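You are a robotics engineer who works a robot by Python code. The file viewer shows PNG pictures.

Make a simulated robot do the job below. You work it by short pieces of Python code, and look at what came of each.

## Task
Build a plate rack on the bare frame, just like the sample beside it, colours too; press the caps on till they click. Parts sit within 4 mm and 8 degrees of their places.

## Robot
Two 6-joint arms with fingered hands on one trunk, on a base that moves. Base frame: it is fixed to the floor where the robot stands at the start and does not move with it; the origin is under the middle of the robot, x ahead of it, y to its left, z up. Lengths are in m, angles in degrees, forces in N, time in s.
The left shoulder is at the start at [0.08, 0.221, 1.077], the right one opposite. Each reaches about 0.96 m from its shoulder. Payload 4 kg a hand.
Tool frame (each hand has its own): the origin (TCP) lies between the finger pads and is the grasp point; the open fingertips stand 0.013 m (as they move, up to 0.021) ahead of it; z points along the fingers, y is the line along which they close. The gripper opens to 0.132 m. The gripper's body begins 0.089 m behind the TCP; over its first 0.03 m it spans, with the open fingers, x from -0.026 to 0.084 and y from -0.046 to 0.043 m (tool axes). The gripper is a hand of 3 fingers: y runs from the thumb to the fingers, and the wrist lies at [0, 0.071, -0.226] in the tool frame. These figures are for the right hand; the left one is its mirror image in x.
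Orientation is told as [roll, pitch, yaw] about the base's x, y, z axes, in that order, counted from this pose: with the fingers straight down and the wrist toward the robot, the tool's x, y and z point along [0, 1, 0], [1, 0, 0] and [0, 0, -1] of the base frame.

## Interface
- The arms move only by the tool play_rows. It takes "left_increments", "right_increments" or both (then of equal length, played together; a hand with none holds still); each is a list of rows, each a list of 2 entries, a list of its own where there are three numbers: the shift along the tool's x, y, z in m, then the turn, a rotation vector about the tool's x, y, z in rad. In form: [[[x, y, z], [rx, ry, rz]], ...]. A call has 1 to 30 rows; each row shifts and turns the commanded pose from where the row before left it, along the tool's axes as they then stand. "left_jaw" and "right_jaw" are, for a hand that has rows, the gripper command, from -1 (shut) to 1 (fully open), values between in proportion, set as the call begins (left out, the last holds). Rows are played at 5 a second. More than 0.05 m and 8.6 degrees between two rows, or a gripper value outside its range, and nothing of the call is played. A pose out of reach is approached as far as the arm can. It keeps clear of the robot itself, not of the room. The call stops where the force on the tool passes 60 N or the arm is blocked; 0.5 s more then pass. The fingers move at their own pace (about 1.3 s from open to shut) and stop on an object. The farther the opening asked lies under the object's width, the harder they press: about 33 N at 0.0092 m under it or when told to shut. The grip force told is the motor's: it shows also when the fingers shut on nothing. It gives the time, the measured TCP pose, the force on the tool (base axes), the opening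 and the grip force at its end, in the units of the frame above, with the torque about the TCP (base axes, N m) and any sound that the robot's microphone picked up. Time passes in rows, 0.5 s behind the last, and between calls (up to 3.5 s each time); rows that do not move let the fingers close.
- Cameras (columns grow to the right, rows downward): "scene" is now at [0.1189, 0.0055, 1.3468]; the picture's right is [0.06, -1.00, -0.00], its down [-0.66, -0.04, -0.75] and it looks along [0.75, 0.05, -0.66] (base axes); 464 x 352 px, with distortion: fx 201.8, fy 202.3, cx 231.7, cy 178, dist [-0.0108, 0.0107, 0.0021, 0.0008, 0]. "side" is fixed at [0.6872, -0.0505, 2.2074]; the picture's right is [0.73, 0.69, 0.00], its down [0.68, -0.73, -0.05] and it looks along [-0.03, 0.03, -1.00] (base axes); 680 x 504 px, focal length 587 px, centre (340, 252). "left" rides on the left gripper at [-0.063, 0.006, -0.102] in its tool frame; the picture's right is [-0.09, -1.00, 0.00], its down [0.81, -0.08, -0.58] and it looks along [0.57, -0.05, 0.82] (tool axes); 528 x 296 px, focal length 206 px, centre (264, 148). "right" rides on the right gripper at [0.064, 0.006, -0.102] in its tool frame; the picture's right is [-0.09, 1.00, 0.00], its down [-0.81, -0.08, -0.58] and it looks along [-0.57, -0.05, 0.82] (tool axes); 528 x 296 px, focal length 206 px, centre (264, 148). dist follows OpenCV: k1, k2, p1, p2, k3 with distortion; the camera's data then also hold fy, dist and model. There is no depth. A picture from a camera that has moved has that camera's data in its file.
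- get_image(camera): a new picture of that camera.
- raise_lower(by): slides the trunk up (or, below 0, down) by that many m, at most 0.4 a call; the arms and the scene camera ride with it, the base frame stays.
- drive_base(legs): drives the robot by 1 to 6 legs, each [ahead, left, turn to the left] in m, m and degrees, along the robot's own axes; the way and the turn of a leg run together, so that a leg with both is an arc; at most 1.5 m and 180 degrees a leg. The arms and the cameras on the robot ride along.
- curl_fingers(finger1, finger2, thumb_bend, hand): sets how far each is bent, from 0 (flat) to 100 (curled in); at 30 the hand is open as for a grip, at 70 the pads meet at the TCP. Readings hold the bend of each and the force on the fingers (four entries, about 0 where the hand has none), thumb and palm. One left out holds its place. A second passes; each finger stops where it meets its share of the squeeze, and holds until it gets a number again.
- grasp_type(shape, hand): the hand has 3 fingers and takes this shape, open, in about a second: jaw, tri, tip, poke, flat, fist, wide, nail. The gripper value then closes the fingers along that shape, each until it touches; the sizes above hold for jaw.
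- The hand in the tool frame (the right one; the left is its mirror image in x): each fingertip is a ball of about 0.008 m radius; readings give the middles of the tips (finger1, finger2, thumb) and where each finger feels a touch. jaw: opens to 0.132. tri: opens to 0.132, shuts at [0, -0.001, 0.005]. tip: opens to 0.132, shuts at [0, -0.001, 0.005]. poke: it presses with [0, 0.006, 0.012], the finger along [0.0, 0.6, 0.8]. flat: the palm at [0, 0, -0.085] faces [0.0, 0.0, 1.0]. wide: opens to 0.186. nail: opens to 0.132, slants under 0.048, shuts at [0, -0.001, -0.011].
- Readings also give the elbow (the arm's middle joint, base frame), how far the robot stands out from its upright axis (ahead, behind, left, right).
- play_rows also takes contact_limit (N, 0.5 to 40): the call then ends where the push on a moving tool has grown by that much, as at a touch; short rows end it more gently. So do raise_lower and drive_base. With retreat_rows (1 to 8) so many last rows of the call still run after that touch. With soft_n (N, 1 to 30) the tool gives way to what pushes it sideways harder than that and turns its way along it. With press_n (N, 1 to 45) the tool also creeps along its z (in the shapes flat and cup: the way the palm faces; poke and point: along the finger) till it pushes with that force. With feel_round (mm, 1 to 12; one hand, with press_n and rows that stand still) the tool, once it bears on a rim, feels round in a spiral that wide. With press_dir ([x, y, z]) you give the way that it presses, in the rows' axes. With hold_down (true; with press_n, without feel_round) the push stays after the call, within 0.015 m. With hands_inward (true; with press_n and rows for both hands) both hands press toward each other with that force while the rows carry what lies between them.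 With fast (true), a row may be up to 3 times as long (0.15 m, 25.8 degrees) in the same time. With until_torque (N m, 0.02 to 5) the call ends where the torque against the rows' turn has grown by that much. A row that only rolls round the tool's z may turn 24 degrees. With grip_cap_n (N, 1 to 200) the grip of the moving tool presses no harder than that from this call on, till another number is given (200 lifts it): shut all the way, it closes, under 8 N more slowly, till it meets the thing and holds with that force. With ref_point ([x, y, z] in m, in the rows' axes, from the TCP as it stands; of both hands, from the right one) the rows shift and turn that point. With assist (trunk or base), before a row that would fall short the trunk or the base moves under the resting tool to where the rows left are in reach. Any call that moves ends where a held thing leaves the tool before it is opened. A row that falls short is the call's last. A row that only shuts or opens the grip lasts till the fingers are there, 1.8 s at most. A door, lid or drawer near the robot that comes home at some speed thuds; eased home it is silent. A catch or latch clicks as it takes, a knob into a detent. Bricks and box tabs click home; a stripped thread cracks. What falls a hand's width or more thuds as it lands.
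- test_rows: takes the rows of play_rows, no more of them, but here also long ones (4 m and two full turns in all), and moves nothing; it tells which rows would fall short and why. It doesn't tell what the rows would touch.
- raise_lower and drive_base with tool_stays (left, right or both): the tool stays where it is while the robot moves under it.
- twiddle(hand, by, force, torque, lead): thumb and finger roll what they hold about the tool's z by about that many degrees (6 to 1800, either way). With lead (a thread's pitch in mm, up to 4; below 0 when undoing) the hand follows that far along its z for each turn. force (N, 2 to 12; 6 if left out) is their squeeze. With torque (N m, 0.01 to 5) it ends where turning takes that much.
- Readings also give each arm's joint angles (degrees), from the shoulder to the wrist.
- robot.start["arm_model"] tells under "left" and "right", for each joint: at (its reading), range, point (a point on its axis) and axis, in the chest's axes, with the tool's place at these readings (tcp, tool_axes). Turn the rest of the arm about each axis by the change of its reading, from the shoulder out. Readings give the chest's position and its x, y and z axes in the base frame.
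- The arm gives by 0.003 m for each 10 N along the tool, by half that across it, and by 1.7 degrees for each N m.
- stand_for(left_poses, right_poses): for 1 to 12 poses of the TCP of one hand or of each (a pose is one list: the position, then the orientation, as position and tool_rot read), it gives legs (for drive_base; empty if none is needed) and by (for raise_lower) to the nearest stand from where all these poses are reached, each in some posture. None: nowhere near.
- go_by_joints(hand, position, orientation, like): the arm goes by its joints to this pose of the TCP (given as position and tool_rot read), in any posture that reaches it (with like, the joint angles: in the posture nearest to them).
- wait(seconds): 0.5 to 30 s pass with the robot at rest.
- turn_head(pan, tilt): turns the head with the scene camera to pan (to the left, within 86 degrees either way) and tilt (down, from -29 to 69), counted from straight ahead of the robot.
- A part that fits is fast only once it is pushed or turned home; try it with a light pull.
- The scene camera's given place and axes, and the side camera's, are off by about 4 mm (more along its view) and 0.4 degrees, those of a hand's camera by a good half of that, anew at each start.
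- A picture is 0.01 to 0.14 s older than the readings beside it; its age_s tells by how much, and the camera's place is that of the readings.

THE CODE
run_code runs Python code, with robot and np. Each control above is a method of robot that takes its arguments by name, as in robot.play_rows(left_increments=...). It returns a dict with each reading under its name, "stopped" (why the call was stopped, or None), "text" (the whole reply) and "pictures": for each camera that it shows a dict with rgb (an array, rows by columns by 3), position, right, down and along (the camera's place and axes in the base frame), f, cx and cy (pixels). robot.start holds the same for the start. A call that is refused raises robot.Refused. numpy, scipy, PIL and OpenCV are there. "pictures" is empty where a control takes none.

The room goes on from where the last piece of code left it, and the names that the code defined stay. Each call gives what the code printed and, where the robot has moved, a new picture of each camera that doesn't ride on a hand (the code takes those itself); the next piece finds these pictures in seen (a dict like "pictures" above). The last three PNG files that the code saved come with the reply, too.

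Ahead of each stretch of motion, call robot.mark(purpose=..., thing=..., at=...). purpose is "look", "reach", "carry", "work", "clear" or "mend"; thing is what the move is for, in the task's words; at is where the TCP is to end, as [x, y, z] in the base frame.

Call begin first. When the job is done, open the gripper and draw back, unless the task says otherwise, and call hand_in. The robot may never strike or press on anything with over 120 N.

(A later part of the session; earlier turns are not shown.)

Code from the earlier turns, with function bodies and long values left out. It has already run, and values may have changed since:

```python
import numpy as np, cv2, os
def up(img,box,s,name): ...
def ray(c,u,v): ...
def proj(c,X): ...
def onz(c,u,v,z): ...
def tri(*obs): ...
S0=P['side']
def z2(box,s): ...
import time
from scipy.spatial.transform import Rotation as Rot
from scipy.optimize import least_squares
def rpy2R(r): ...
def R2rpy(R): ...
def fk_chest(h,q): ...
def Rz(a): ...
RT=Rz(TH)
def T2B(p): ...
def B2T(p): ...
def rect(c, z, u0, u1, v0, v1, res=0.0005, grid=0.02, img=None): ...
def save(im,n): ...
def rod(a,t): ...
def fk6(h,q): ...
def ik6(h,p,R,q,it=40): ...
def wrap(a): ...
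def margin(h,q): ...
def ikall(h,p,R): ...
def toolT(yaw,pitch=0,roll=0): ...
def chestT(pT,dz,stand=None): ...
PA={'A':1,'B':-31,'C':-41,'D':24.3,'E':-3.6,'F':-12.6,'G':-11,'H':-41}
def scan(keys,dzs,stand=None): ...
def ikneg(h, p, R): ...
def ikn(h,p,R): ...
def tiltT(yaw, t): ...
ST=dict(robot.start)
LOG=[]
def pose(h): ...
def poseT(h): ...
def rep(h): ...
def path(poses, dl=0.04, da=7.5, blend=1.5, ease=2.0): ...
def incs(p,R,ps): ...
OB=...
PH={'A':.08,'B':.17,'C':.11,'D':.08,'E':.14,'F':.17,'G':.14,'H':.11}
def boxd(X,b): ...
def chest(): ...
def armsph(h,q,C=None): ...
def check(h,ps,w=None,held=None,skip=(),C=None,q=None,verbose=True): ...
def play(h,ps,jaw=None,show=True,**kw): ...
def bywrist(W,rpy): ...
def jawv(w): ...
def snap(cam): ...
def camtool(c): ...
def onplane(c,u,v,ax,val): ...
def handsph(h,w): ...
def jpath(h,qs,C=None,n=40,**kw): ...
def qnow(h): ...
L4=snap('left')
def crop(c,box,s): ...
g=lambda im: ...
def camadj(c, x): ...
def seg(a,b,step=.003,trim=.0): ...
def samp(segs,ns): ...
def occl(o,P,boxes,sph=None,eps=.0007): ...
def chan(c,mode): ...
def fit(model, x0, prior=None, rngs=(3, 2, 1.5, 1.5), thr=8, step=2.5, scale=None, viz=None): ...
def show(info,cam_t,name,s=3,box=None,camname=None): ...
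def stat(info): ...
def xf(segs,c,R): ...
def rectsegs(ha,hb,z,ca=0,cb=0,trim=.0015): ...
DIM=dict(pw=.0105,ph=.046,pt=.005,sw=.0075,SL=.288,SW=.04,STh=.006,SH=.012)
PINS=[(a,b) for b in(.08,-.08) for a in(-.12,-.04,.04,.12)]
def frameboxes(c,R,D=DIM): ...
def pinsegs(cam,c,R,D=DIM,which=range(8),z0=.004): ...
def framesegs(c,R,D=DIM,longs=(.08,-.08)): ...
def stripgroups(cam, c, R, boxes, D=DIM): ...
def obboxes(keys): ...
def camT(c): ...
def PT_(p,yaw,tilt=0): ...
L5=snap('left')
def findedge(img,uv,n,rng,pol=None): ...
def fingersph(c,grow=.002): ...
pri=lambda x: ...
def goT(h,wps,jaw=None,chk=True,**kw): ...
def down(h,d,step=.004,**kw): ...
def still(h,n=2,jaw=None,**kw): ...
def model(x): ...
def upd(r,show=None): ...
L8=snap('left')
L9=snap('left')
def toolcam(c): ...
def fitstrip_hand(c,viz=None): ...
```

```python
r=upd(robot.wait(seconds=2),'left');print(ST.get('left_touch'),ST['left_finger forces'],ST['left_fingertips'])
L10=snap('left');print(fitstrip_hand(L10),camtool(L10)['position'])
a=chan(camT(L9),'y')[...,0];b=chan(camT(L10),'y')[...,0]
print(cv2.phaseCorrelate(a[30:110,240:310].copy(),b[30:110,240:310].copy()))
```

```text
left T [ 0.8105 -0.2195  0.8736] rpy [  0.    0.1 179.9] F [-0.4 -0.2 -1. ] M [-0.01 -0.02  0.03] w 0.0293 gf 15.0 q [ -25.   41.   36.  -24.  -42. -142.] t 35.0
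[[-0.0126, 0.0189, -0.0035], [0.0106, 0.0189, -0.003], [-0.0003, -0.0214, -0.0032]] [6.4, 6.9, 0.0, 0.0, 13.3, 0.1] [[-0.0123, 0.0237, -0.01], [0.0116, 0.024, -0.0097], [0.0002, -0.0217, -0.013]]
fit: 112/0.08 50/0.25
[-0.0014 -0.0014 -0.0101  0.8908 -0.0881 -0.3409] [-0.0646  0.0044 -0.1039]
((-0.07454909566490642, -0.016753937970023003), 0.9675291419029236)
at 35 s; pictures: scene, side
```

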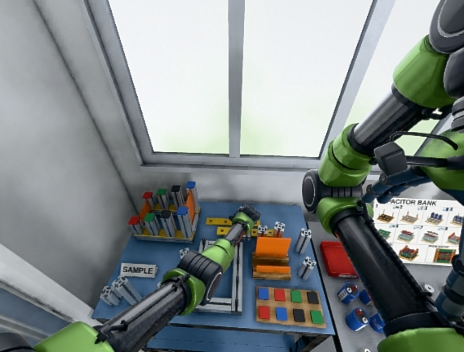

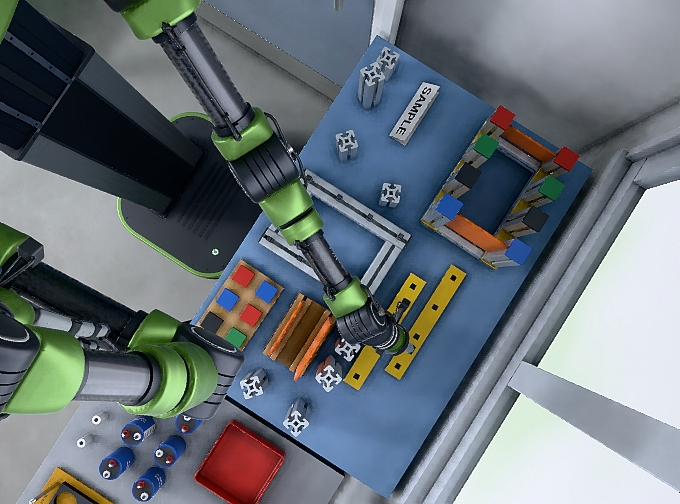

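```python
OB['top']=(.729,-.089,.30,.447,.76,.85,0)
for k in PH: OB[k]=OB[k][:4]+(.85,.85+PH[k],PA[k])
OB['frame']=(.6044,-.1045,.142,.10,.85,.89,0)
for i in range(4):
    OB['pL%d'%(i+1)]=(.4844+.08*i,-.0245,.0055,.0055,.89,.937,0);OB['pR%d'%(i+1)]=(.4844+.08*i,-.1845,.0055,.0055,.89,.937,0)
def goT(h,wps,jaw=None,chk=True,minclear=None,dry=False,**kw):
    pk={k:kw.pop(k) for k in('dl','da','blend','ease') if k in kw};ck={k:kw.pop(k) for k in('w','held','skip') if k in kw}
    ps=path([pose(h)]+[(T2B(p),RT@R) for p,R in wps],**pk)
    q=check(h,ps,**ck)
    c,Ca=chest();pe,Re,_,_=fk6(h,q)
    if np.linalg.norm(Ca@pe+c-ps[-1][0])>.001 or margin(h,q)<1.0:
        print('NOT PLAYED: end out of reach');raise RuntimeError('reach')
    if dry: return ps
    return play(h,ps,jaw=jaw,**kw)
r=upd(robot.raise_lower(by=.10),'left');print(ST.get('left_touch'),ST['trunk travel left (down, up)'])
HS=np.array([(x,y,0,.005) for x in np.linspace(-.14,.14,15) for y in(-.016,.016)])
wp=[((.80,-.16,.972),toolT(-150)),((.74,-.14,.968),toolT(-110)),((.66,-.16,.962),toolT(-92)),((.6044,-.1845,.958),toolT(-90)),((.6044,-.1845,.950),toolT(-90))]
ps=goT('left',wp,held=HS,w=.075,dry=True,blend=3,dl=.025,da=6)
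```

```text
left T [ 0.812 -0.221  0.973] rpy [  0.    0.1 179.9] F [ 0.   0.6 -0.2] M [-0.03  0.04 -0.04] w 0.0293 gf 14.9 q [ -25.   41.   36.  -24.  -42. -142.] t 36.9
[[-0.0137, 0.0186, -0.0033], [0.0109, 0.0188, -0.0025], [0.0002, -0.021, -0.003]] [-0.825, 0.015]
rows 20 joint margin (np.float64(5.6), 'j6', 19) max dq 6 q end [ -35.   20.   68.  -34. -109.  -60.] | clear: held-pR4 12mm@19, held-pR1 12mm@19, held-pR3 12mm@19, held-pR2 12mm@19, held-F 17mm@0, held-E 17mm@0
at 37 s; pictures: scene, side
```

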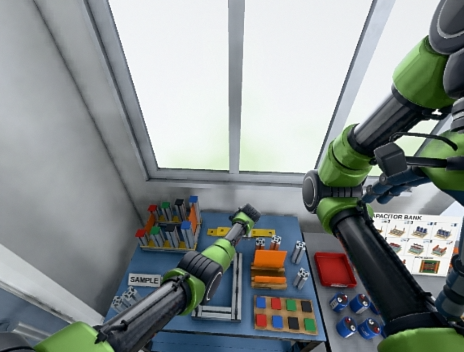

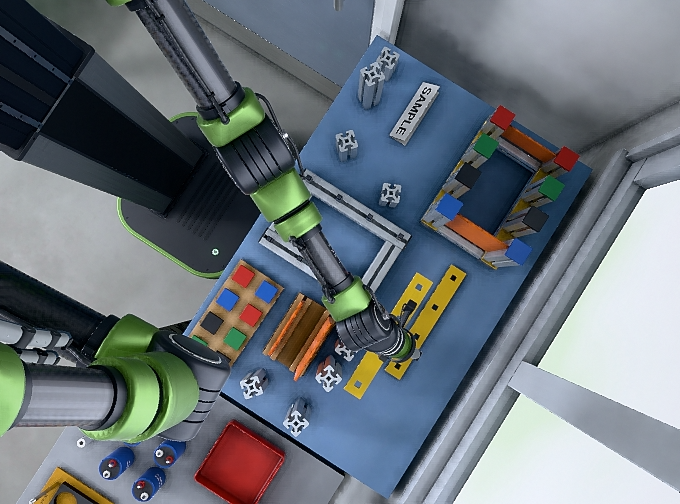

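```python
r=play('left',ps);print(ST.get('left_touch'))
L11=snap('left');up(L11['rgb'],(0,0,528,296),2,'a.png')
S2=snap('side');save(rect(S2,0.945,0.43,.78,-0.28,0.04,0.0004,0.02),'b.png')
```

```text
left T [ 0.6024 -0.1831  0.9519] rpy [ -0.1   0.3 -90. ] F [-0.4 -0.4 -0.6] M [-0.01 -0.02 -0.01] w 0.0301 gf 14.5 q [ -35.   19.   68.  -34. -110.  -60.] t 41.3
[[-0.0133, 0.0196, -0.0033], [0.0113, 0.0199, -0.0025], [-0.0014, -0.0201, -0.0037]]
at 41 s; pictures: scene, side, a.png, b.png
```

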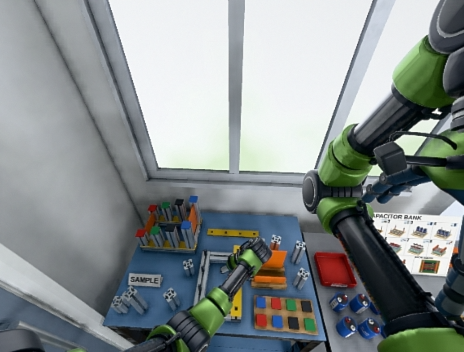

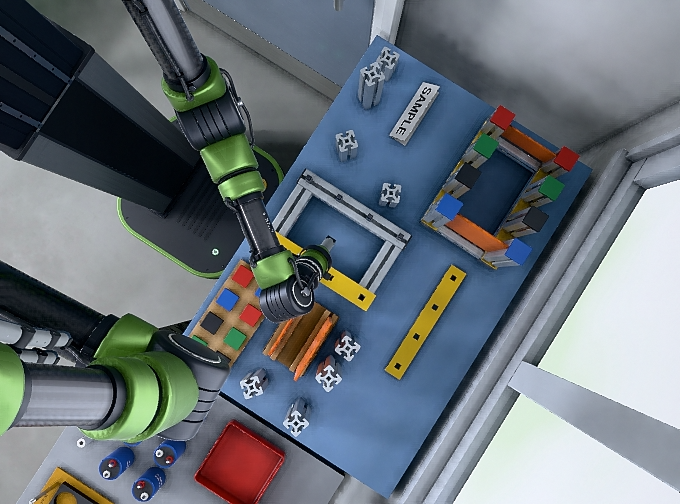

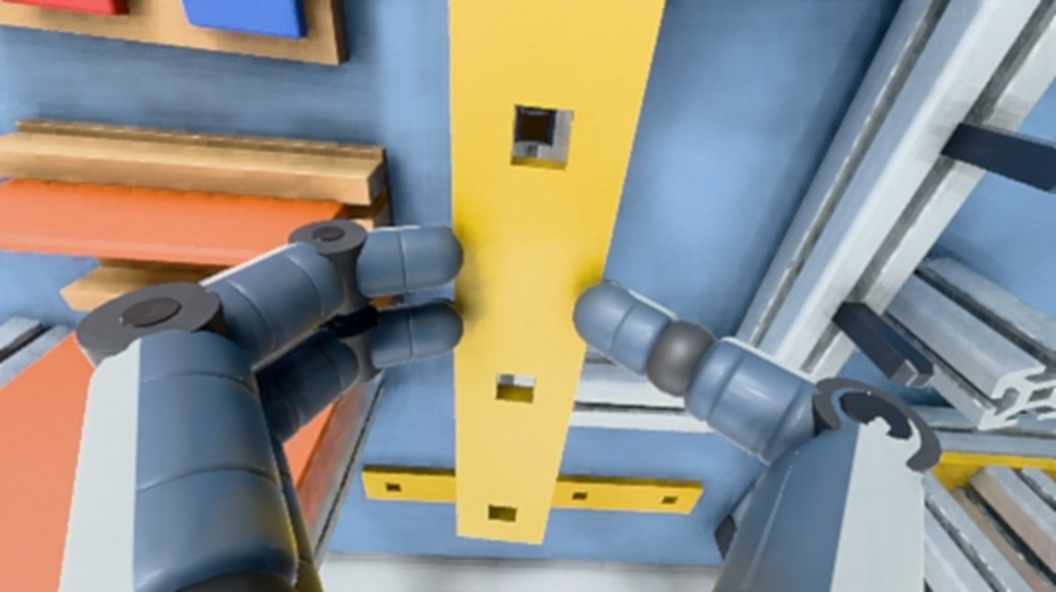

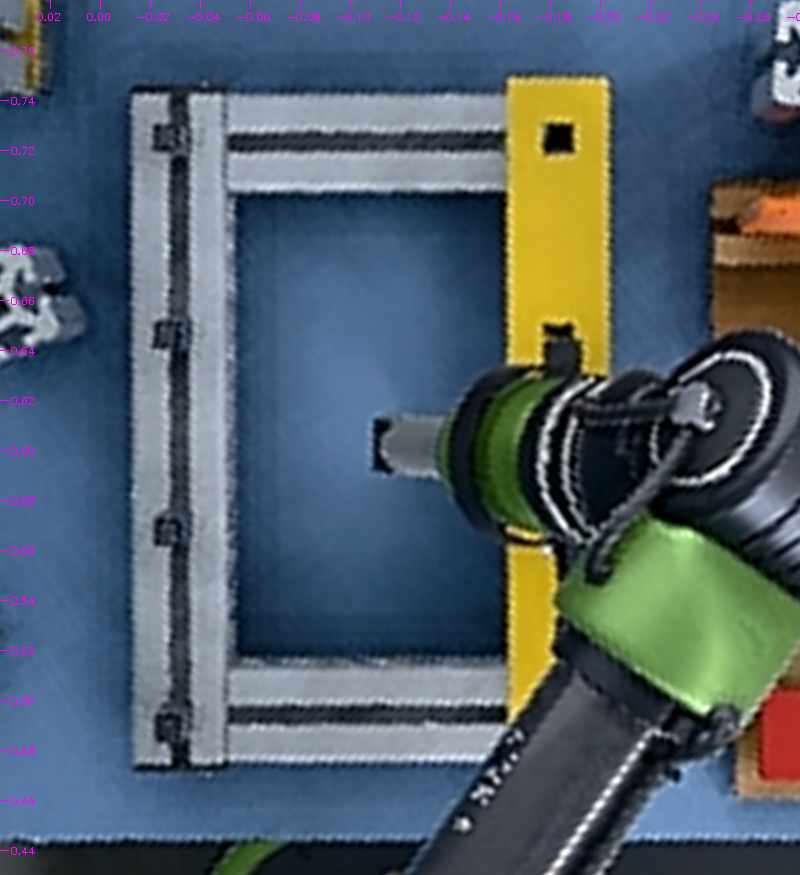

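```python
DIM.update(pw=.0107,sw=.008,STh=.007)
cL4,cL5,cL11,cS0,cS2,cL8=[camT(c) for c in(L4,L5,L11,S0,S2,L8)]
hands=[cL4,cL5,cL8,cL11]
def model(x):
    D=dict(DIM,STh=x[25],ph=.046)
    c=np.r_[x[:2],.89];R=Rz(x[2]);B=frameboxes(c,R,D)+obboxes('ABCDEFGH');G=[]
    zs=.85+x[25];held=(x[26:29],Rot.from_rotvec(np.radians(x[29:32])).as_matrix())
    HB=[(held[0]-[0,0,.0035],held[1],(.144,.021,.0045))]
    cams=[camadj(camadj(h_,x[13:19]),x[32+6*i:38+6*i]) for i,h_ in enumerate(hands)]+[camadj(cS0,x[19:25])]
    for i,cam in enumerate(cams):
        Bi=B+HB+obboxes(['panS','panT']) if i==3 else B
        if i!=2:
            s,n=framesegs(c,R,D);G.append(dict(cam=cam,segs=s,inside=n,mode='g',boxes=Bi))
        if i in(0,1,3):
            s,n=pinsegs(cam,c,R,D);G.append(dict(cam=cam,segs=s,inside=n,mode='g',boxes=Bi))
        G+=stripgroups(cam,np.r_[x[3:5],zs],Rz(x[5]),Bi,D)
        if i in(0,1,4):G+=stripgroups(cam,np.r_[x[6:8],zs],Rz(x[8]),Bi,D)
        if i==2:G+=stripgroups(cam,np.r_[x[9:11],zs],Rz(x[11]),Bi,D)
    G+=stripgroups(cams[3],*held,[],D)
    G+=stripgroups(camadj(cS2,x[19:25]),*held,[(np.array([.58,-.2,1.1]),np.eye(3),(.085,.08,.1))],D)
    return G
x0=np.r_[.6044,-.1045,0.05,.8817,-.1509,90.1,.8106,-.1445,90.2,.8133,-.2201,90.1,0,
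         0,.003,.005,0,0,0, .001,-.001,-.004,.0012,-.0026,-.0009,.007, .602,-.183,.957,0,0,0,np.zeros(24)]
sg=np.tile([5e-4]*3+[.002]*3,4)
pri=lambda x:np.r_[x[12],x[13:16]/.004,x[16:19]/.005,x[19:22]/.006,x[22:25]/.007,x[32:]/sg]
t0=time.time();XB,sd,info=fit(model,x0,pri,rngs=(6,4,2,1.5),step=4);print(time.time()-t0);stat(info)
for n,s in dict(frame=(0,3),far=(3,6),near=(6,9),near2=(9,12),mount=(13,19),side=(19,25),th=(25,26),held=(26,32),noise=(32,56)).items():print(n,XB[s[0]:s[1]],'sd',sd[s[0]:s[1]] if n!='noise' else '')
show(info,cL11,'a.png',2)
```

```text
76.14643096923828
fit: 210/0.23 45/0.21 45/0.13 10/0.16 67/0.38 12/0.18 78/0.13 9/0.22 113/0.16 12/0.20 121/0.11 20/0.12 66/0.14 23/0.26 126/0.07 32/0.22 84/0.17 11/0.07 60/0.30 12/0.20 120/0.10 66/0.07 16/0.12 65/0.04 16/0.09 90/0.22 22/0.46 21/0.04 4/0.04
frame [ 0.6025 -0.1061  0.2134] sd [0.0006 0.0006 0.1399]
far [ 0.8799 -0.152  90.2967] sd [0.0006 0.0007 0.1511]
near [ 0.8089 -0.1457 90.3234] sd [0.0006 0.0006 0.1474]
near2 [ 0.8118 -0.2221 90.278 ] sd [0.0006 0.0006 0.1679]
mount [-0.0018 -0.0026  0.0062 -0.0002  0.0031 -0.0023] sd [0.0006 0.0005 0.0004 0.0012 0.0018 0.0022]
side [-0.0009 -0.0022 -0.0042  0.0001 -0.0029 -0.0031] sd [0.0042 0.0039 0.001  0.003  0.0032 0.0024]
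th [0.0066] sd [0.0001]
held [ 0.601  -0.1845  0.9537  3.3153 -0.9106  0.3575] sd [0.0006 0.0005 0.0004 1.033  0.1258 0.1617]
noise [-0.0003 -0.0008 -0.0005  0.0011  0.0006  0.0003 -0.0004  0.0006  0.0003 -0.0021  0.0002 -0.0004  0.0007  0.0001  0.0001 -0.0022 -0.0014 -0.0009 -0.
  0.      0.0002  0.0031  0.001   0.0006] sd
at 41 s; pictures: a.png
```

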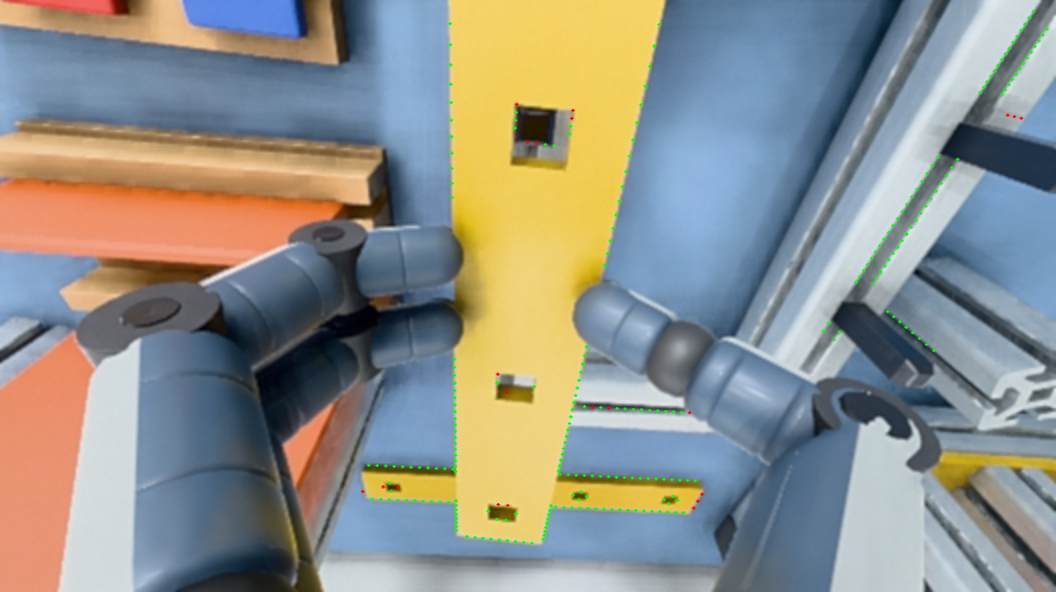

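```python
def overlay(cam,segs,box,s,col=(255,0,255),im=None):
    im=crop(cam,box,s).copy() if im is None else im
    for a,b in segs:
        uv=(proj(cam,np.array([a,b]))+.5-np.array(box[:2]))*s-.5
        if np.abs(uv).max()<1e4: cv2.line(im,tuple((uv[0]*16).astype(int)),tuple((uv[1]*16).astype(int)),col,1,cv2.LINE_AA,4)
    return im
def pinwire(c,R,D=DIM,tw=.0075):
    S=[]
    for a,b in PINS:
        h=D['pw']/2
        S+=rectsegs(tw/2,tw/2,D['ph'],a,b,0)[0]+rectsegs(h,h,D['ph']-D['pt'],a,b,0)[0]+rectsegs(h,h,0,a,b,0)[0]
    return xf(S,c,R)
def stripwire(c,R,t=.0066):
    S=[]
    for z in(0,-t):
        S+=rectsegs(.144,.02,z,0,0,0)[0]
        for a in(-.12,-.04,.04,.12):S+=rectsegs(.006,.006,z,a,0,0)[0]
    return xf(S,c,R)
cam=camadj(camadj(cL11,XB[13:19]),XB[50:56]);Fc,FRm=np.r_[XB[:2],.89],Rz(XB[2])
held=(XB[26:29],Rot.from_rotvec(np.radians(XB[29:32])).as_matrix())
b1=(245,42,305,102);b2=(400,40,528,210)
im1=overlay(cam,pinwire(Fc,FRm),b1,12);im1=overlay(cam,stripwire(*held),b1,12,(0,255,0),im1)
save(np.hstack([crop(cam,b1,12),im1]),'a.png')
save(np.hstack([g(crop(cam,b2,5)),overlay(cam,pinwire(Fc,FRm)+framesegs(Fc,FRm)[0],b2,5)]),'b.png')
```

```text
at 41 s; pictures: a.png, b.png
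```

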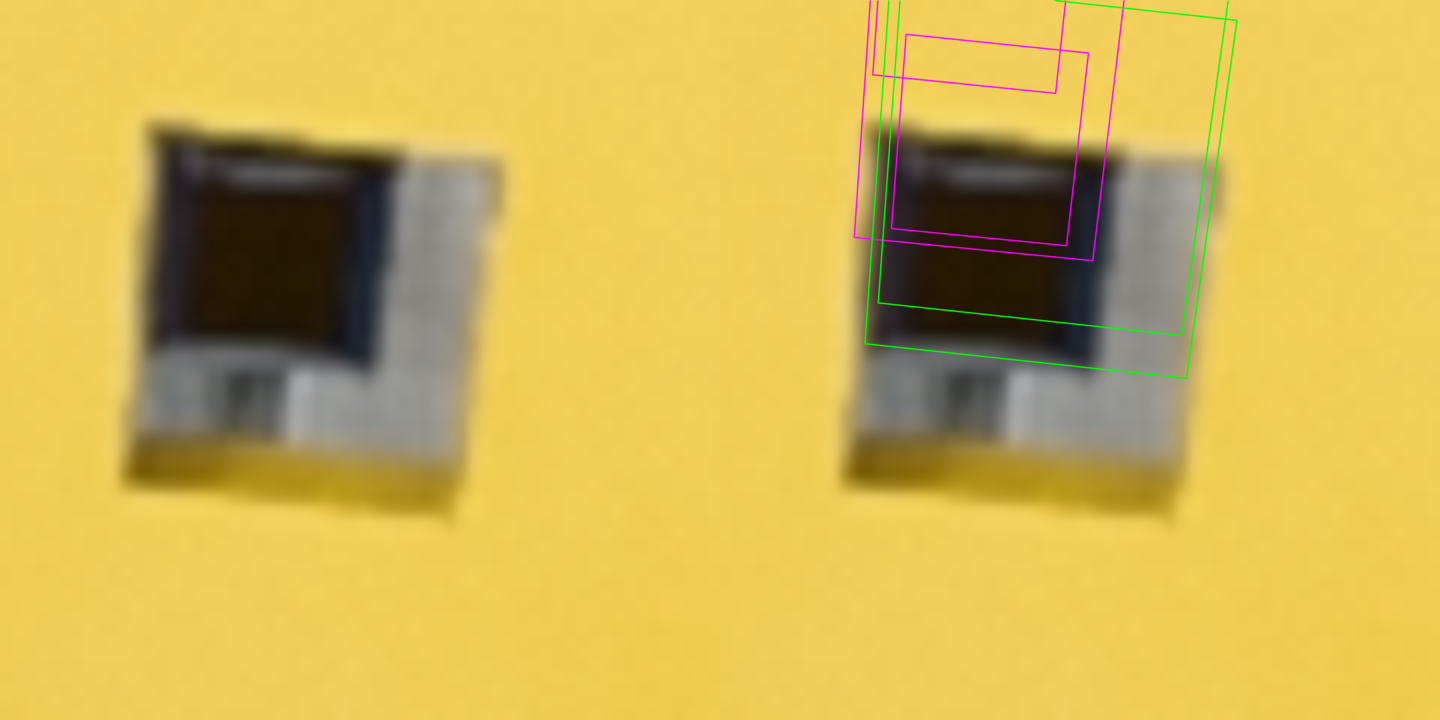

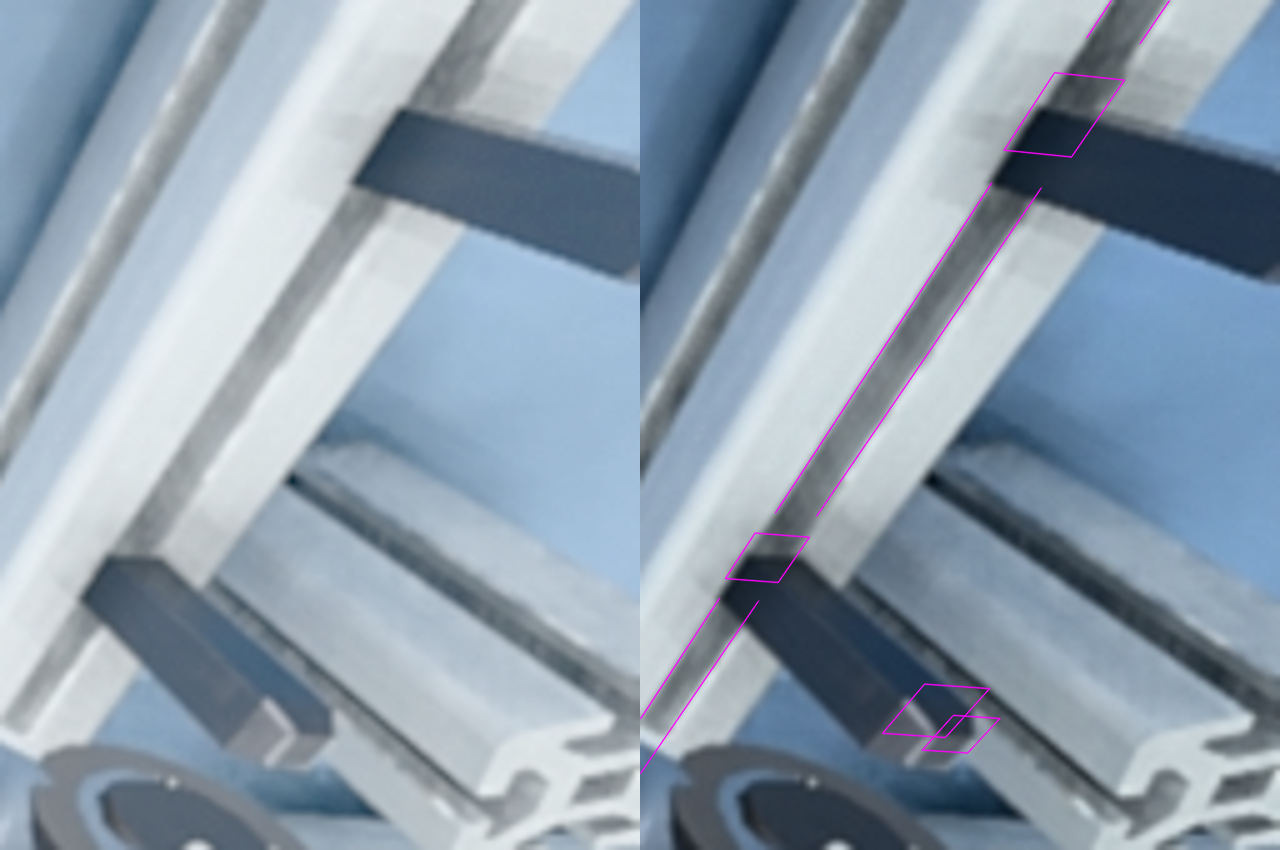

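```python
def stripgroups(cam,c,R,boxes,D=DIM):
    o=R.T@(cam['position']-c);hl,hw,t=D['SL']/2,D['SW']/2,D['STh'];S=[];I=[]
    for sg in(1,-1):
        z=-t if o[1]*sg>hw else 0;S.append(((-hl+.003,sg*hw,z),(hl-.003,sg*hw,z)));I.append(R@np.array([0,-sg,0.]))
        z=-t if o[0]*sg>hl else 0;S.append(((sg*hl,-hw+.003,z),(sg*hl,hw-.003,z)));I.append(R@np.array([-sg,0,0.]))
    S2=[];I2=[]
    for a in(-.12,-.04,.04,.12):
        s_,i_=rectsegs(D['SH']/2,D['SH']/2,0,a,0,.002);S2+=s_;I2+=[-R@v for v in i_]
    return [dict(cam=cam,segs=xf(S,c,R),inside=I,mode='y',boxes=boxes,w=.7),dict(cam=cam,segs=xf(S2,c,R),inside=I2,mode='g',boxes=boxes)]
# hand-picked points in L11 (2x picture coordinates -> pixel)
def px(box,s,x,y): return np.array([box[0]+x/s-.5,box[1]+y/s-.5])
h=.00535
obs=[((-.04+h,.08-h,0),px(b2,5,355,183)),((-.04-h,.08-h,0),px(b2,5,399,110)),((.04+h,.08-h,0),px(b2,5,83,597)),((.04-h,.08-h,0),px(b2,5,108,556)),((.04-h,.08+h,0),px(b2,5,162,559)),((-.04,-.08,.046),px(b1,12,268,262))]
hobs=[((-.046,-.006,0),px(b1,12,147,122)),((-.046,.006,0),px(b1,12,502,158)),((-.034,-.006,0),px(b1,12,120,486)),((-.034,.006,0),px(b1,12,455,517)),((.144,-.02,0),px((0,0),2,456,535)),((.144,.02,0),px((0,0),2,543,544)),((.04,0,0),px((0,0),2,516,388))]
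def r1(x):
    cam=camadj(cL11,x);return np.r_[np.concatenate([proj(cam,Fc+FRm@np.array(a))[0]-b for a,b in obs]),x[3:]/.004]
s=least_squares(r1,XB[13:19],x_scale=.001);print(s.x,s.fun)
cam=camadj(cL11,s.x)
s2=least_squares(lambda x:np.r_[np.concatenate([proj(cam,x[:3]+Rot.from_rotvec(np.radians(x[3:])).apply(a))[0]-b for a,b in hobs]),x[3]/2],XB[26:32]);print(s2.x,s2.fun)
```

```text
[-0.0016 -0.0069  0.0037  0.0011  0.0004 -0.0017] [-0.4568 -0.1091  0.5989 -0.5378 -0.6729  0.3731  0.142  -0.2938  0.132  -0.074   0.0921  0.4604  0.2825  0.104  -0.4224]
[ 0.6002 -0.1852  0.9552  1.8707  0.5806  0.3835] [ 0.2919  0.4277 -0.2937  0.3815  0.6652 -0.8079 -0.446  -0.7577  0.7891  0.4517 -0.5922 -0.89   -0.4619  1.3133  0.9354]
at 41 s; pictures: none, as the robot has not moved
```

```python
x0=XB.copy();x0[13:19]=[-.0016,-.0055,.004,0,0,0];x0[32:]=0
x0[0:2]=[.6035,-.1065];x0[3:5]=[.8805,-.153];x0[6:8]=[.8095,-.1468];x0[9:11]=[.8122,-.2228]
# start each picture's own offset so that it agrees with its earlier good fit
x0[50:56]=s.x-x0[13:19];x0[26:32]=s2.x+[.001,-.0004,0,0,0,0]
def model(x):
    D=dict(DIM,STh=x[25],ph=.046)
    c=np.r_[x[:2],.89];R=Rz(x[2]);B=frameboxes(c,R,D)+obboxes('ABCDEFGH');G=[]
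    zs=.85+x[25];held=(x[26:29],Rot.from_rotvec(np.radians(x[29:32])).as_matrix())
    HB=[(held[0]-[0,0,.0035],held[1],(.144,.021,.0045))]
    cams=[camadj(camadj(h_,x[13:19]),x[32+6*i:38+6*i]) for i,h_ in enumerate(hands)]+[camadj(cS0,x[19:25])]
    for i,cam in enumerate(cams):
        Bi=B+HB+obboxes(['panS','panT']) if i==3 else B
        if i!=2:
            s,n=framesegs(c,R,D);G.append(dict(cam=cam,segs=s,inside=n,mode='g',boxes=Bi))
        if i in(0,1,3):
            s,n=pinsegs(cam,c,R,D);G.append(dict(cam=cam,segs=s,inside=n,mode='g',boxes=Bi))
        G+=stripgroups(cam,np.r_[x[3:5],zs],Rz(x[5]),Bi,D)
        if i in(0,1,4):G+=stripgroups(cam,np.r_[x[6:8],zs],Rz(x[8]),Bi,D)
        if i==2:G+=stripgroups(cam,np.r_[x[9:11],zs],Rz(x[11]),Bi,D)
    G+=stripgroups(cams[3],*held,[],D)
    G+=stripgroups(camadj(cS2,x[19:25]),*held,[(np.array([.58,-.2,1.1]),np.eye(3),(.085,.08,.1))],D)
    return G
def pri(x):
    cam=camadj(camadj(cL11,x[13:19]),x[50:56]);c=np.r_[x[:2],.89];R=Rz(x[2]);Rh=Rot.from_rotvec(np.radians(x[29:32]))
    return np.r_[x[12],x[13:16]/.004,x[16:19]/.005,x[19:22]/.006,x[22:25]/.007,x[32:]/sg,np.concatenate([(proj(cam,c+R@np.array(a))[0]-b)/.4 for a,b in obs]),np.concatenate([(proj(cam,x[26:29]+Rh.apply(a))[0]-b)/.6 for a,b in hobs])]
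XB,sd,info=fit(model,x0,pri,rngs=(5,3,2,1.5),step=4);stat(info)
for n,s_ in dict(frame=(0,3),far=(3,6),near=(6,9),near2=(9,12),mount=(13,19),side=(19,25),th=(25,26),held=(26,32),noise=(32,56)).items():print(n,XB[s_[0]:s_[1]],'sd',sd[s_[0]:s_[1]] if n!='noise' else '')
cam=camadj(camadj(cL11,XB[13:19]),XB[50:56]);Fc,FRm=np.r_[XB[:2],.89],Rz(XB[2])
held=(XB[26:29],Rot.from_rotvec(np.radians(XB[29:32])).as_matrix())
im1=overlay(cam,pinwire(Fc,FRm),b1,12);im1=overlay(cam,stripwire(*held),b1,12,(0,255,0),im1)
save(np.hstack([im1[:720],overlay(cam,pinwire(Fc,FRm)+framesegs(Fc,FRm)[0],b2,5)[100:820]]),'a.png')
show(info,cL11,'b.png',2);show(info,cL4,'c.png',2)
```

```text
fit: 209/0.21 47/0.16 48/0.14 8/0.12 70/0.29 13/0.18 85/0.13 9/0.26 111/0.14 15/0.16 121/0.10 20/0.13 64/0.13 21/0.22 126/0.07 32/0.21 105/0.25 40/0.23 60/0.13 12/0.13 120/0.12 66/0.10 16/0.13 66/0.04 16/0.09 93/0.11 29/0.25 21/0.08 4/0.15
frame [ 0.6049 -0.1033  0.3156] sd [0.0006 0.0005 0.1385]
far [ 0.8819 -0.149  90.3931] sd [0.0006 0.0006 0.1499]
near [ 0.8111 -0.1427 90.3953] sd [0.0005 0.0005 0.1466]
near2 [ 0.8141 -0.2192 90.349 ] sd [0.0005 0.0006 0.1689]
mount [ 0.0009 -0.0048  0.0048 -0.0019  0.0022 -0.0038] sd [0.0006 0.0004 0.0004 0.0012 0.0018 0.0022]
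side [ 0.0009  0.0003 -0.0032  0.0028 -0.0017 -0.0041] sd [0.004  0.0037 0.001  0.0028 0.003  0.0024]
th [0.0064] sd [0.0001]
held [ 0.603  -0.1822  0.9543  3.4449 -0.3559  0.3969] sd [0.0005 0.0005 0.0003 0.7108 0.1024 0.1466]
noise [-0.     -0.0006 -0.0002  0.0016  0.0012  0.     -0.0005  0.0002  0.0005 -0.0014  0.0005 -0.0007  0.0006  0.      0.0001 -0.0012 -0.001  -0.0011 -0.
  0.0003 -0.0004  0.0006 -0.0004  0.0011] sd
at 41 s; pictures: a.png, b.png, c.png
```

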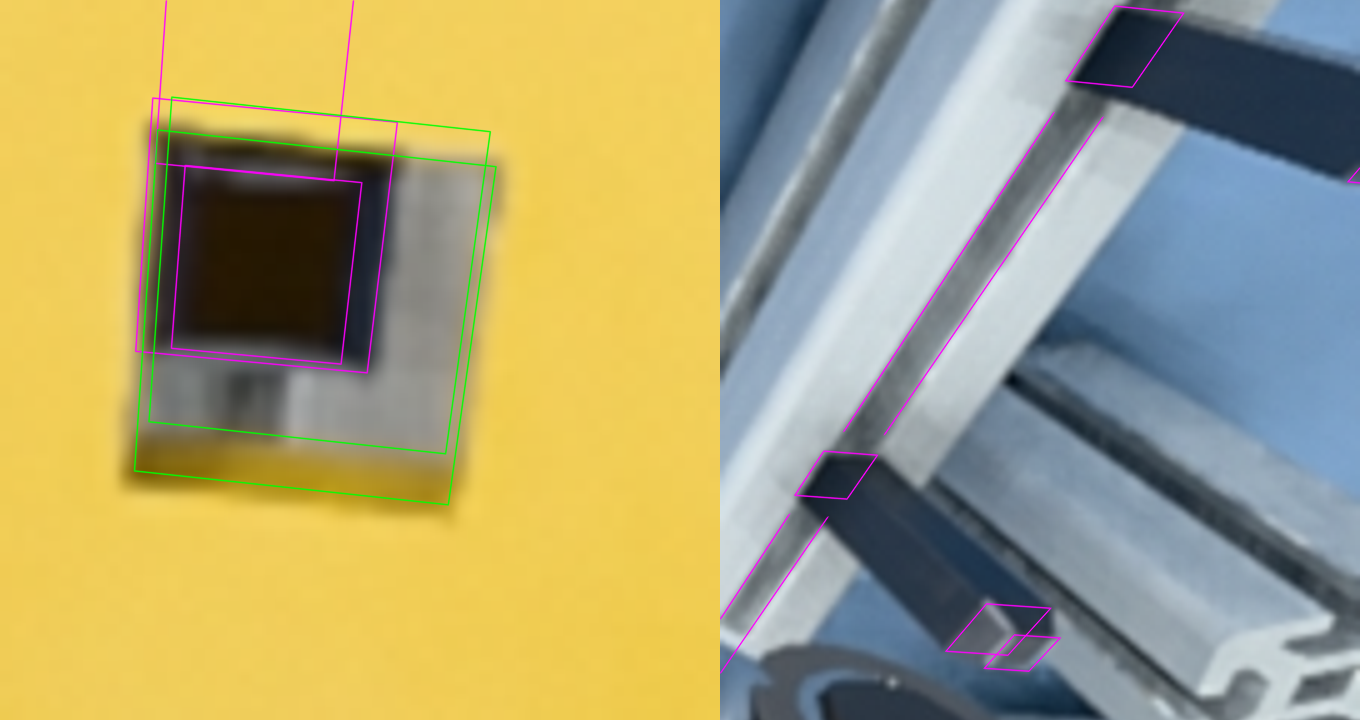

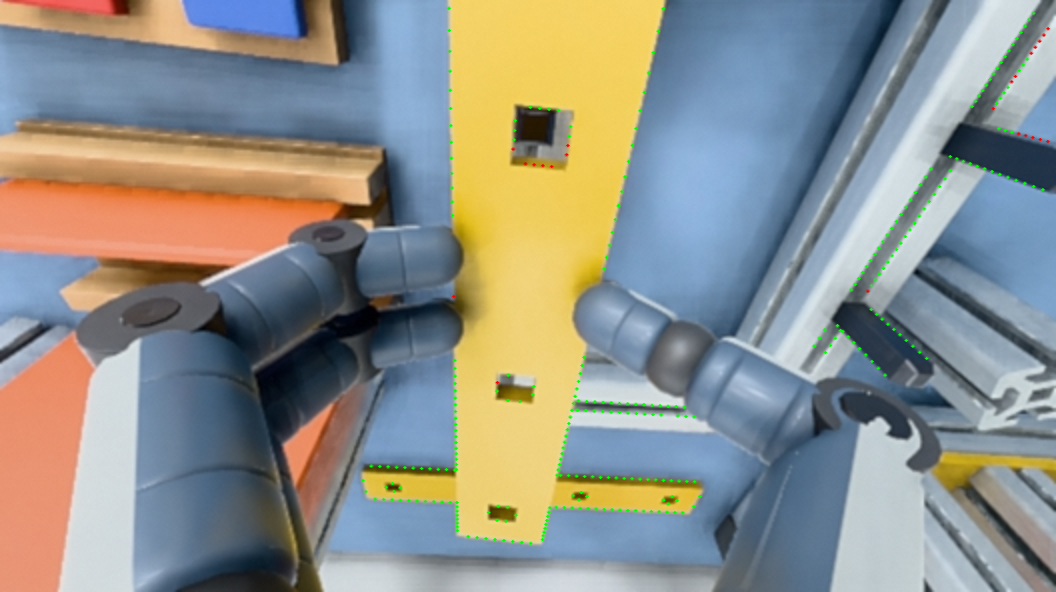

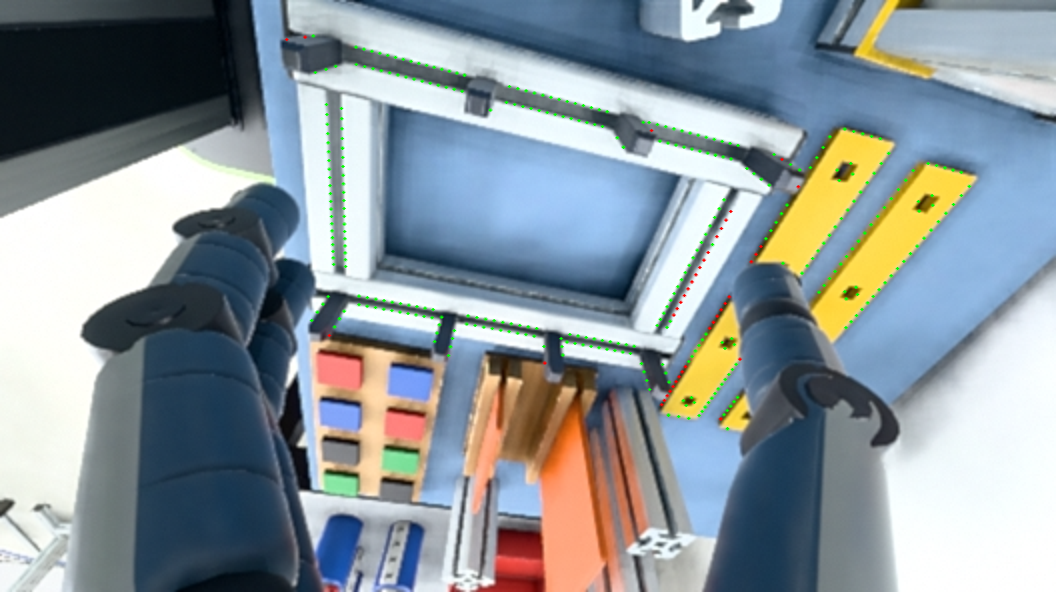

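```python
MOUNT={'left':XB[13:19].copy(),'right':np.zeros(6)};SIDE=XB[19:25].copy();DIM.update(SH=.0126,STh=.0064)
def pinpos(name):
    a=-.12+.08*(int(name[1])-1);b=.08 if name[0]=='L' else -.08
    return Fc+FRm@np.array([a,b,0])
def rel(h,wps,**kw):
    # wps: list of (shift in T, turn about T axes in degrees) from the present pose, each counted from the start
    p,R=poseT(h);pk={k:kw.pop(k) for k in('dl','da','blend','ease') if k in kw}
    ps=path([pose(h)]+[(T2B(p+np.array(d)),RT@Rot.from_rotvec(np.radians(a)).as_matrix()@R) for d,a in wps],**pk)
    return play(h,ps,**kw)
d=np.array([.0023,-.0013,0]);a=(-1.2,0.2,-.08)
r=rel('left',[(d+[0,0,-.004],a),(d+[0,0,-.064],a)],dl=.004,blend=.5,ease=1,contact_limit=4)
print(ST.get('left_touch'))
L12=snap('left');up(L12['rgb'],(0,0,528,296),2,'a.png')
```

```text
STOPPED: stopped in row 17 (left hand): the force on the tool changed by as much as was asked; the commanded pose now lies on the row's line, as far along as the tool got
left T [ 0.6062 -0.1853  0.8959] rpy [ -0.3  -1.3 -90.1] F [-1.1  0.2  0.4] M [ 0.01  0.01 -0.01] w 0.0307 gf 15.1 q [ -34.   22.   55.  -32. -100.  -55.] t 45.3
[[-0.0129, 0.0192, -0.0032], [0.0109, 0.0195, -0.003], [-0.0011, -0.0214, -0.0042]]
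at 45 s; pictures: scene, side, a.png
```

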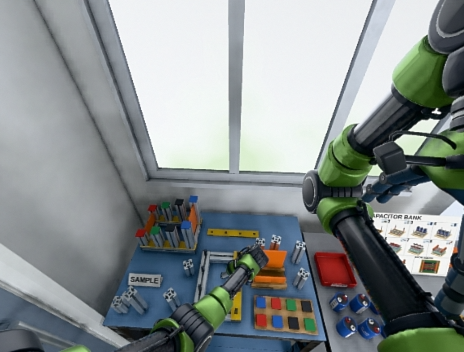

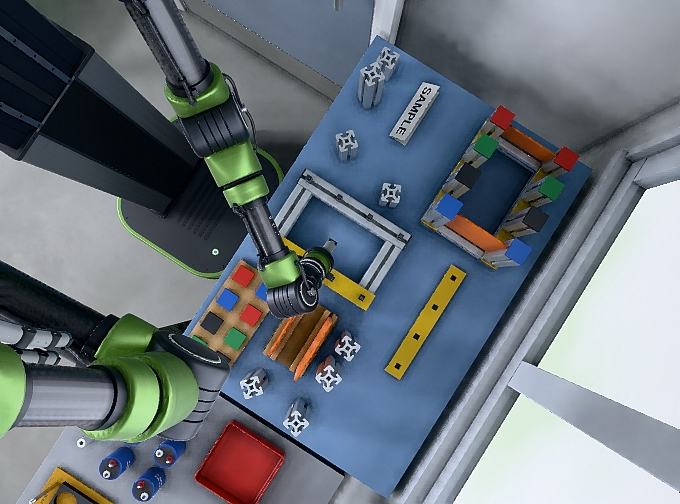

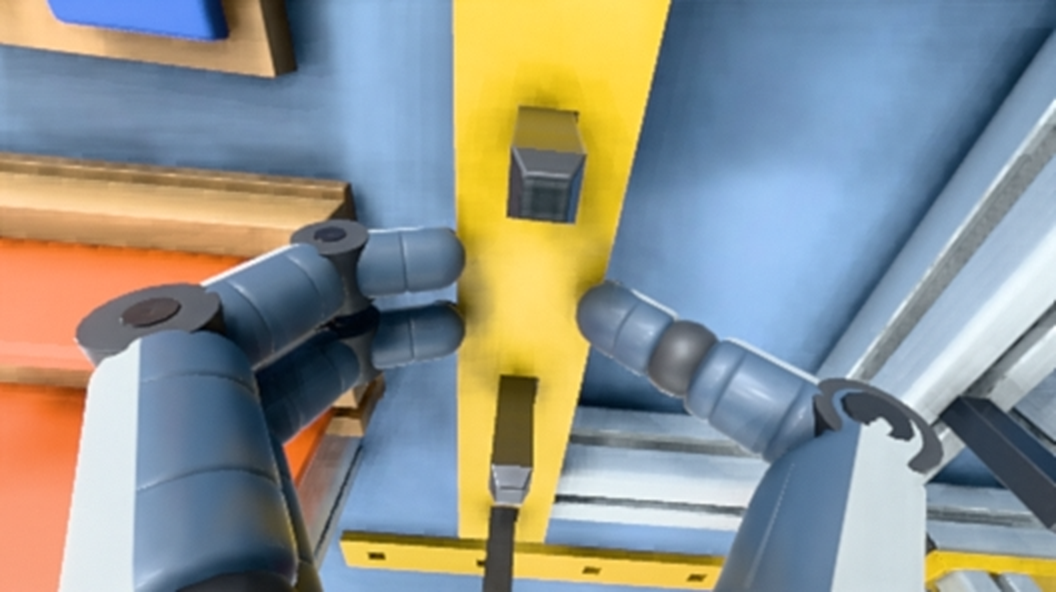

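```python
STAND=B2T(np.r_[ST['robot x, y, heading'][:2],0])[:2]
for dz in(.26,.28,.30,.32):print(dz,np.round(ikn('left',chestT((.882,-.149,.848),dz),toolT(180))) if ikn('left',chestT((.882,-.149,.848),dz),toolT(180)) is not None else None)
robot.mark(purpose='clear',thing='yellow strip on the right rail',at=T2B((.606,-.185,.95)).tolist())
r=still('left',2,jaw=jawv(.049))
robot.mark(purpose='reach',thing='far yellow strip',at=T2B((.882,-.149,.85)).tolist())
p=poseT('left')[0]
wp=[((p[0],p[1],.955),toolT(-90)),((.67,-.15,1.01),toolT(-115)),((.80,-.149,1.10),toolT(-165)),((.8825,-.149,1.125),toolT(180.35))]
ps=goT('left',wp,w=.075,dry=True,blend=2,da=8)
```

```text
0.26 [ -16.   48.   42.  -13.  -52. -159.]
0.28 [ -16.   49.   37.  -14.  -48. -157.]
0.3 [ -16.   51.   30.  -16.  -42. -156.]
0.32 None
left T [ 0.606  -0.1851  0.8961] rpy [ -0.2  -1.3 -90. ] F [-0.7  0.3 -0.5] M [-0.01 -0.01  0.  ] w 0.0488 gf 0.0 q [ -34.   22.   55.  -32. -100.  -54.] t 46.7
rows 16 joint margin (np.float64(7.4), 'j6', 2) max dq 9 q end [ -16.   47.   50.  -13.  -59. -160.] | clear: hand-frame 2mm@0, hand-panS 10mm@0, hand-holder 16mm@0, hand-pR3 35mm@2, hand-pR2 39mm@1, hand-board 40mm@0
at 47 s; pictures: scene, side
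```

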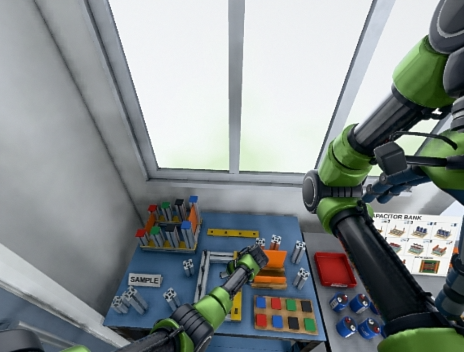

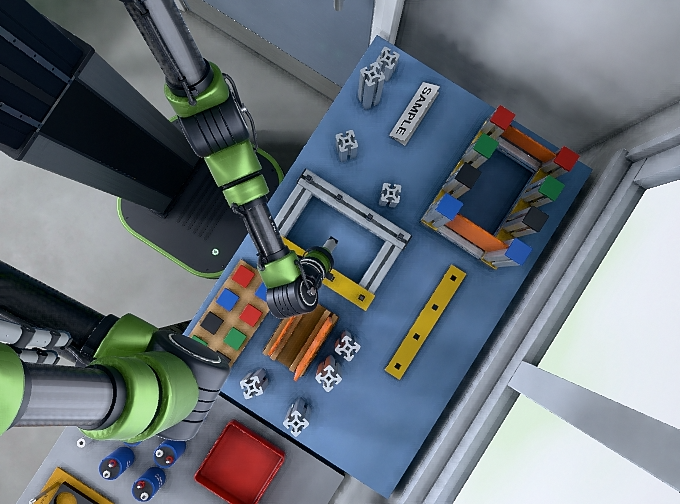

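```python
r=play('left',ps)
L13=snap('left')
r=upd(robot.raise_lower(by=-.21),'left')
L14=snap('left')
def hcam(c): return camadj(camT(c),MOUNT[c['cam']])
def fitstrip_table(c,x0):
    ct=hcam(c)
    xx,sd,info=fit(lambda x:stripgroups(ct,np.r_[x[:3]],Rz(x[3]),[],DIM),x0,lambda x:np.r_[(x[2]-.8564)/.001],rngs=(6,4,2,1.5));stat(info);show(info,ct,'a.png',2)
    return xx
xs=fitstrip_table(L14,[.8819,-.149,.8564,90.35]);print(xs)
up(L13['rgb'],(0,0,528,296),2,'b.png')
```

```text
left T [ 0.8824 -0.1482  1.1257] rpy [   0.     0.2 -179.5] F [ 0.1 -0.3 -0.3] M [ 0.01 -0.   -0.02] w 0.0488 gf 0.1 q [ -16.   46.   52.  -13.  -60. -160.] t 50.6
left T [ 0.8824 -0.1489  0.9165] rpy [  -0.1    0.2 -179.5] F [-0.1  0.1 -0.7] M [-0.02  0.01 -0.05] w 0.0488 gf 0.1 q [ -16.   46.   52.  -13.  -60. -160.] t 53.5
fit: 129/0.13 40/0.31
[ 0.883  -0.1498  0.8567 90.1431]
at 53 s; pictures: scene, side, a.png, b.png
```

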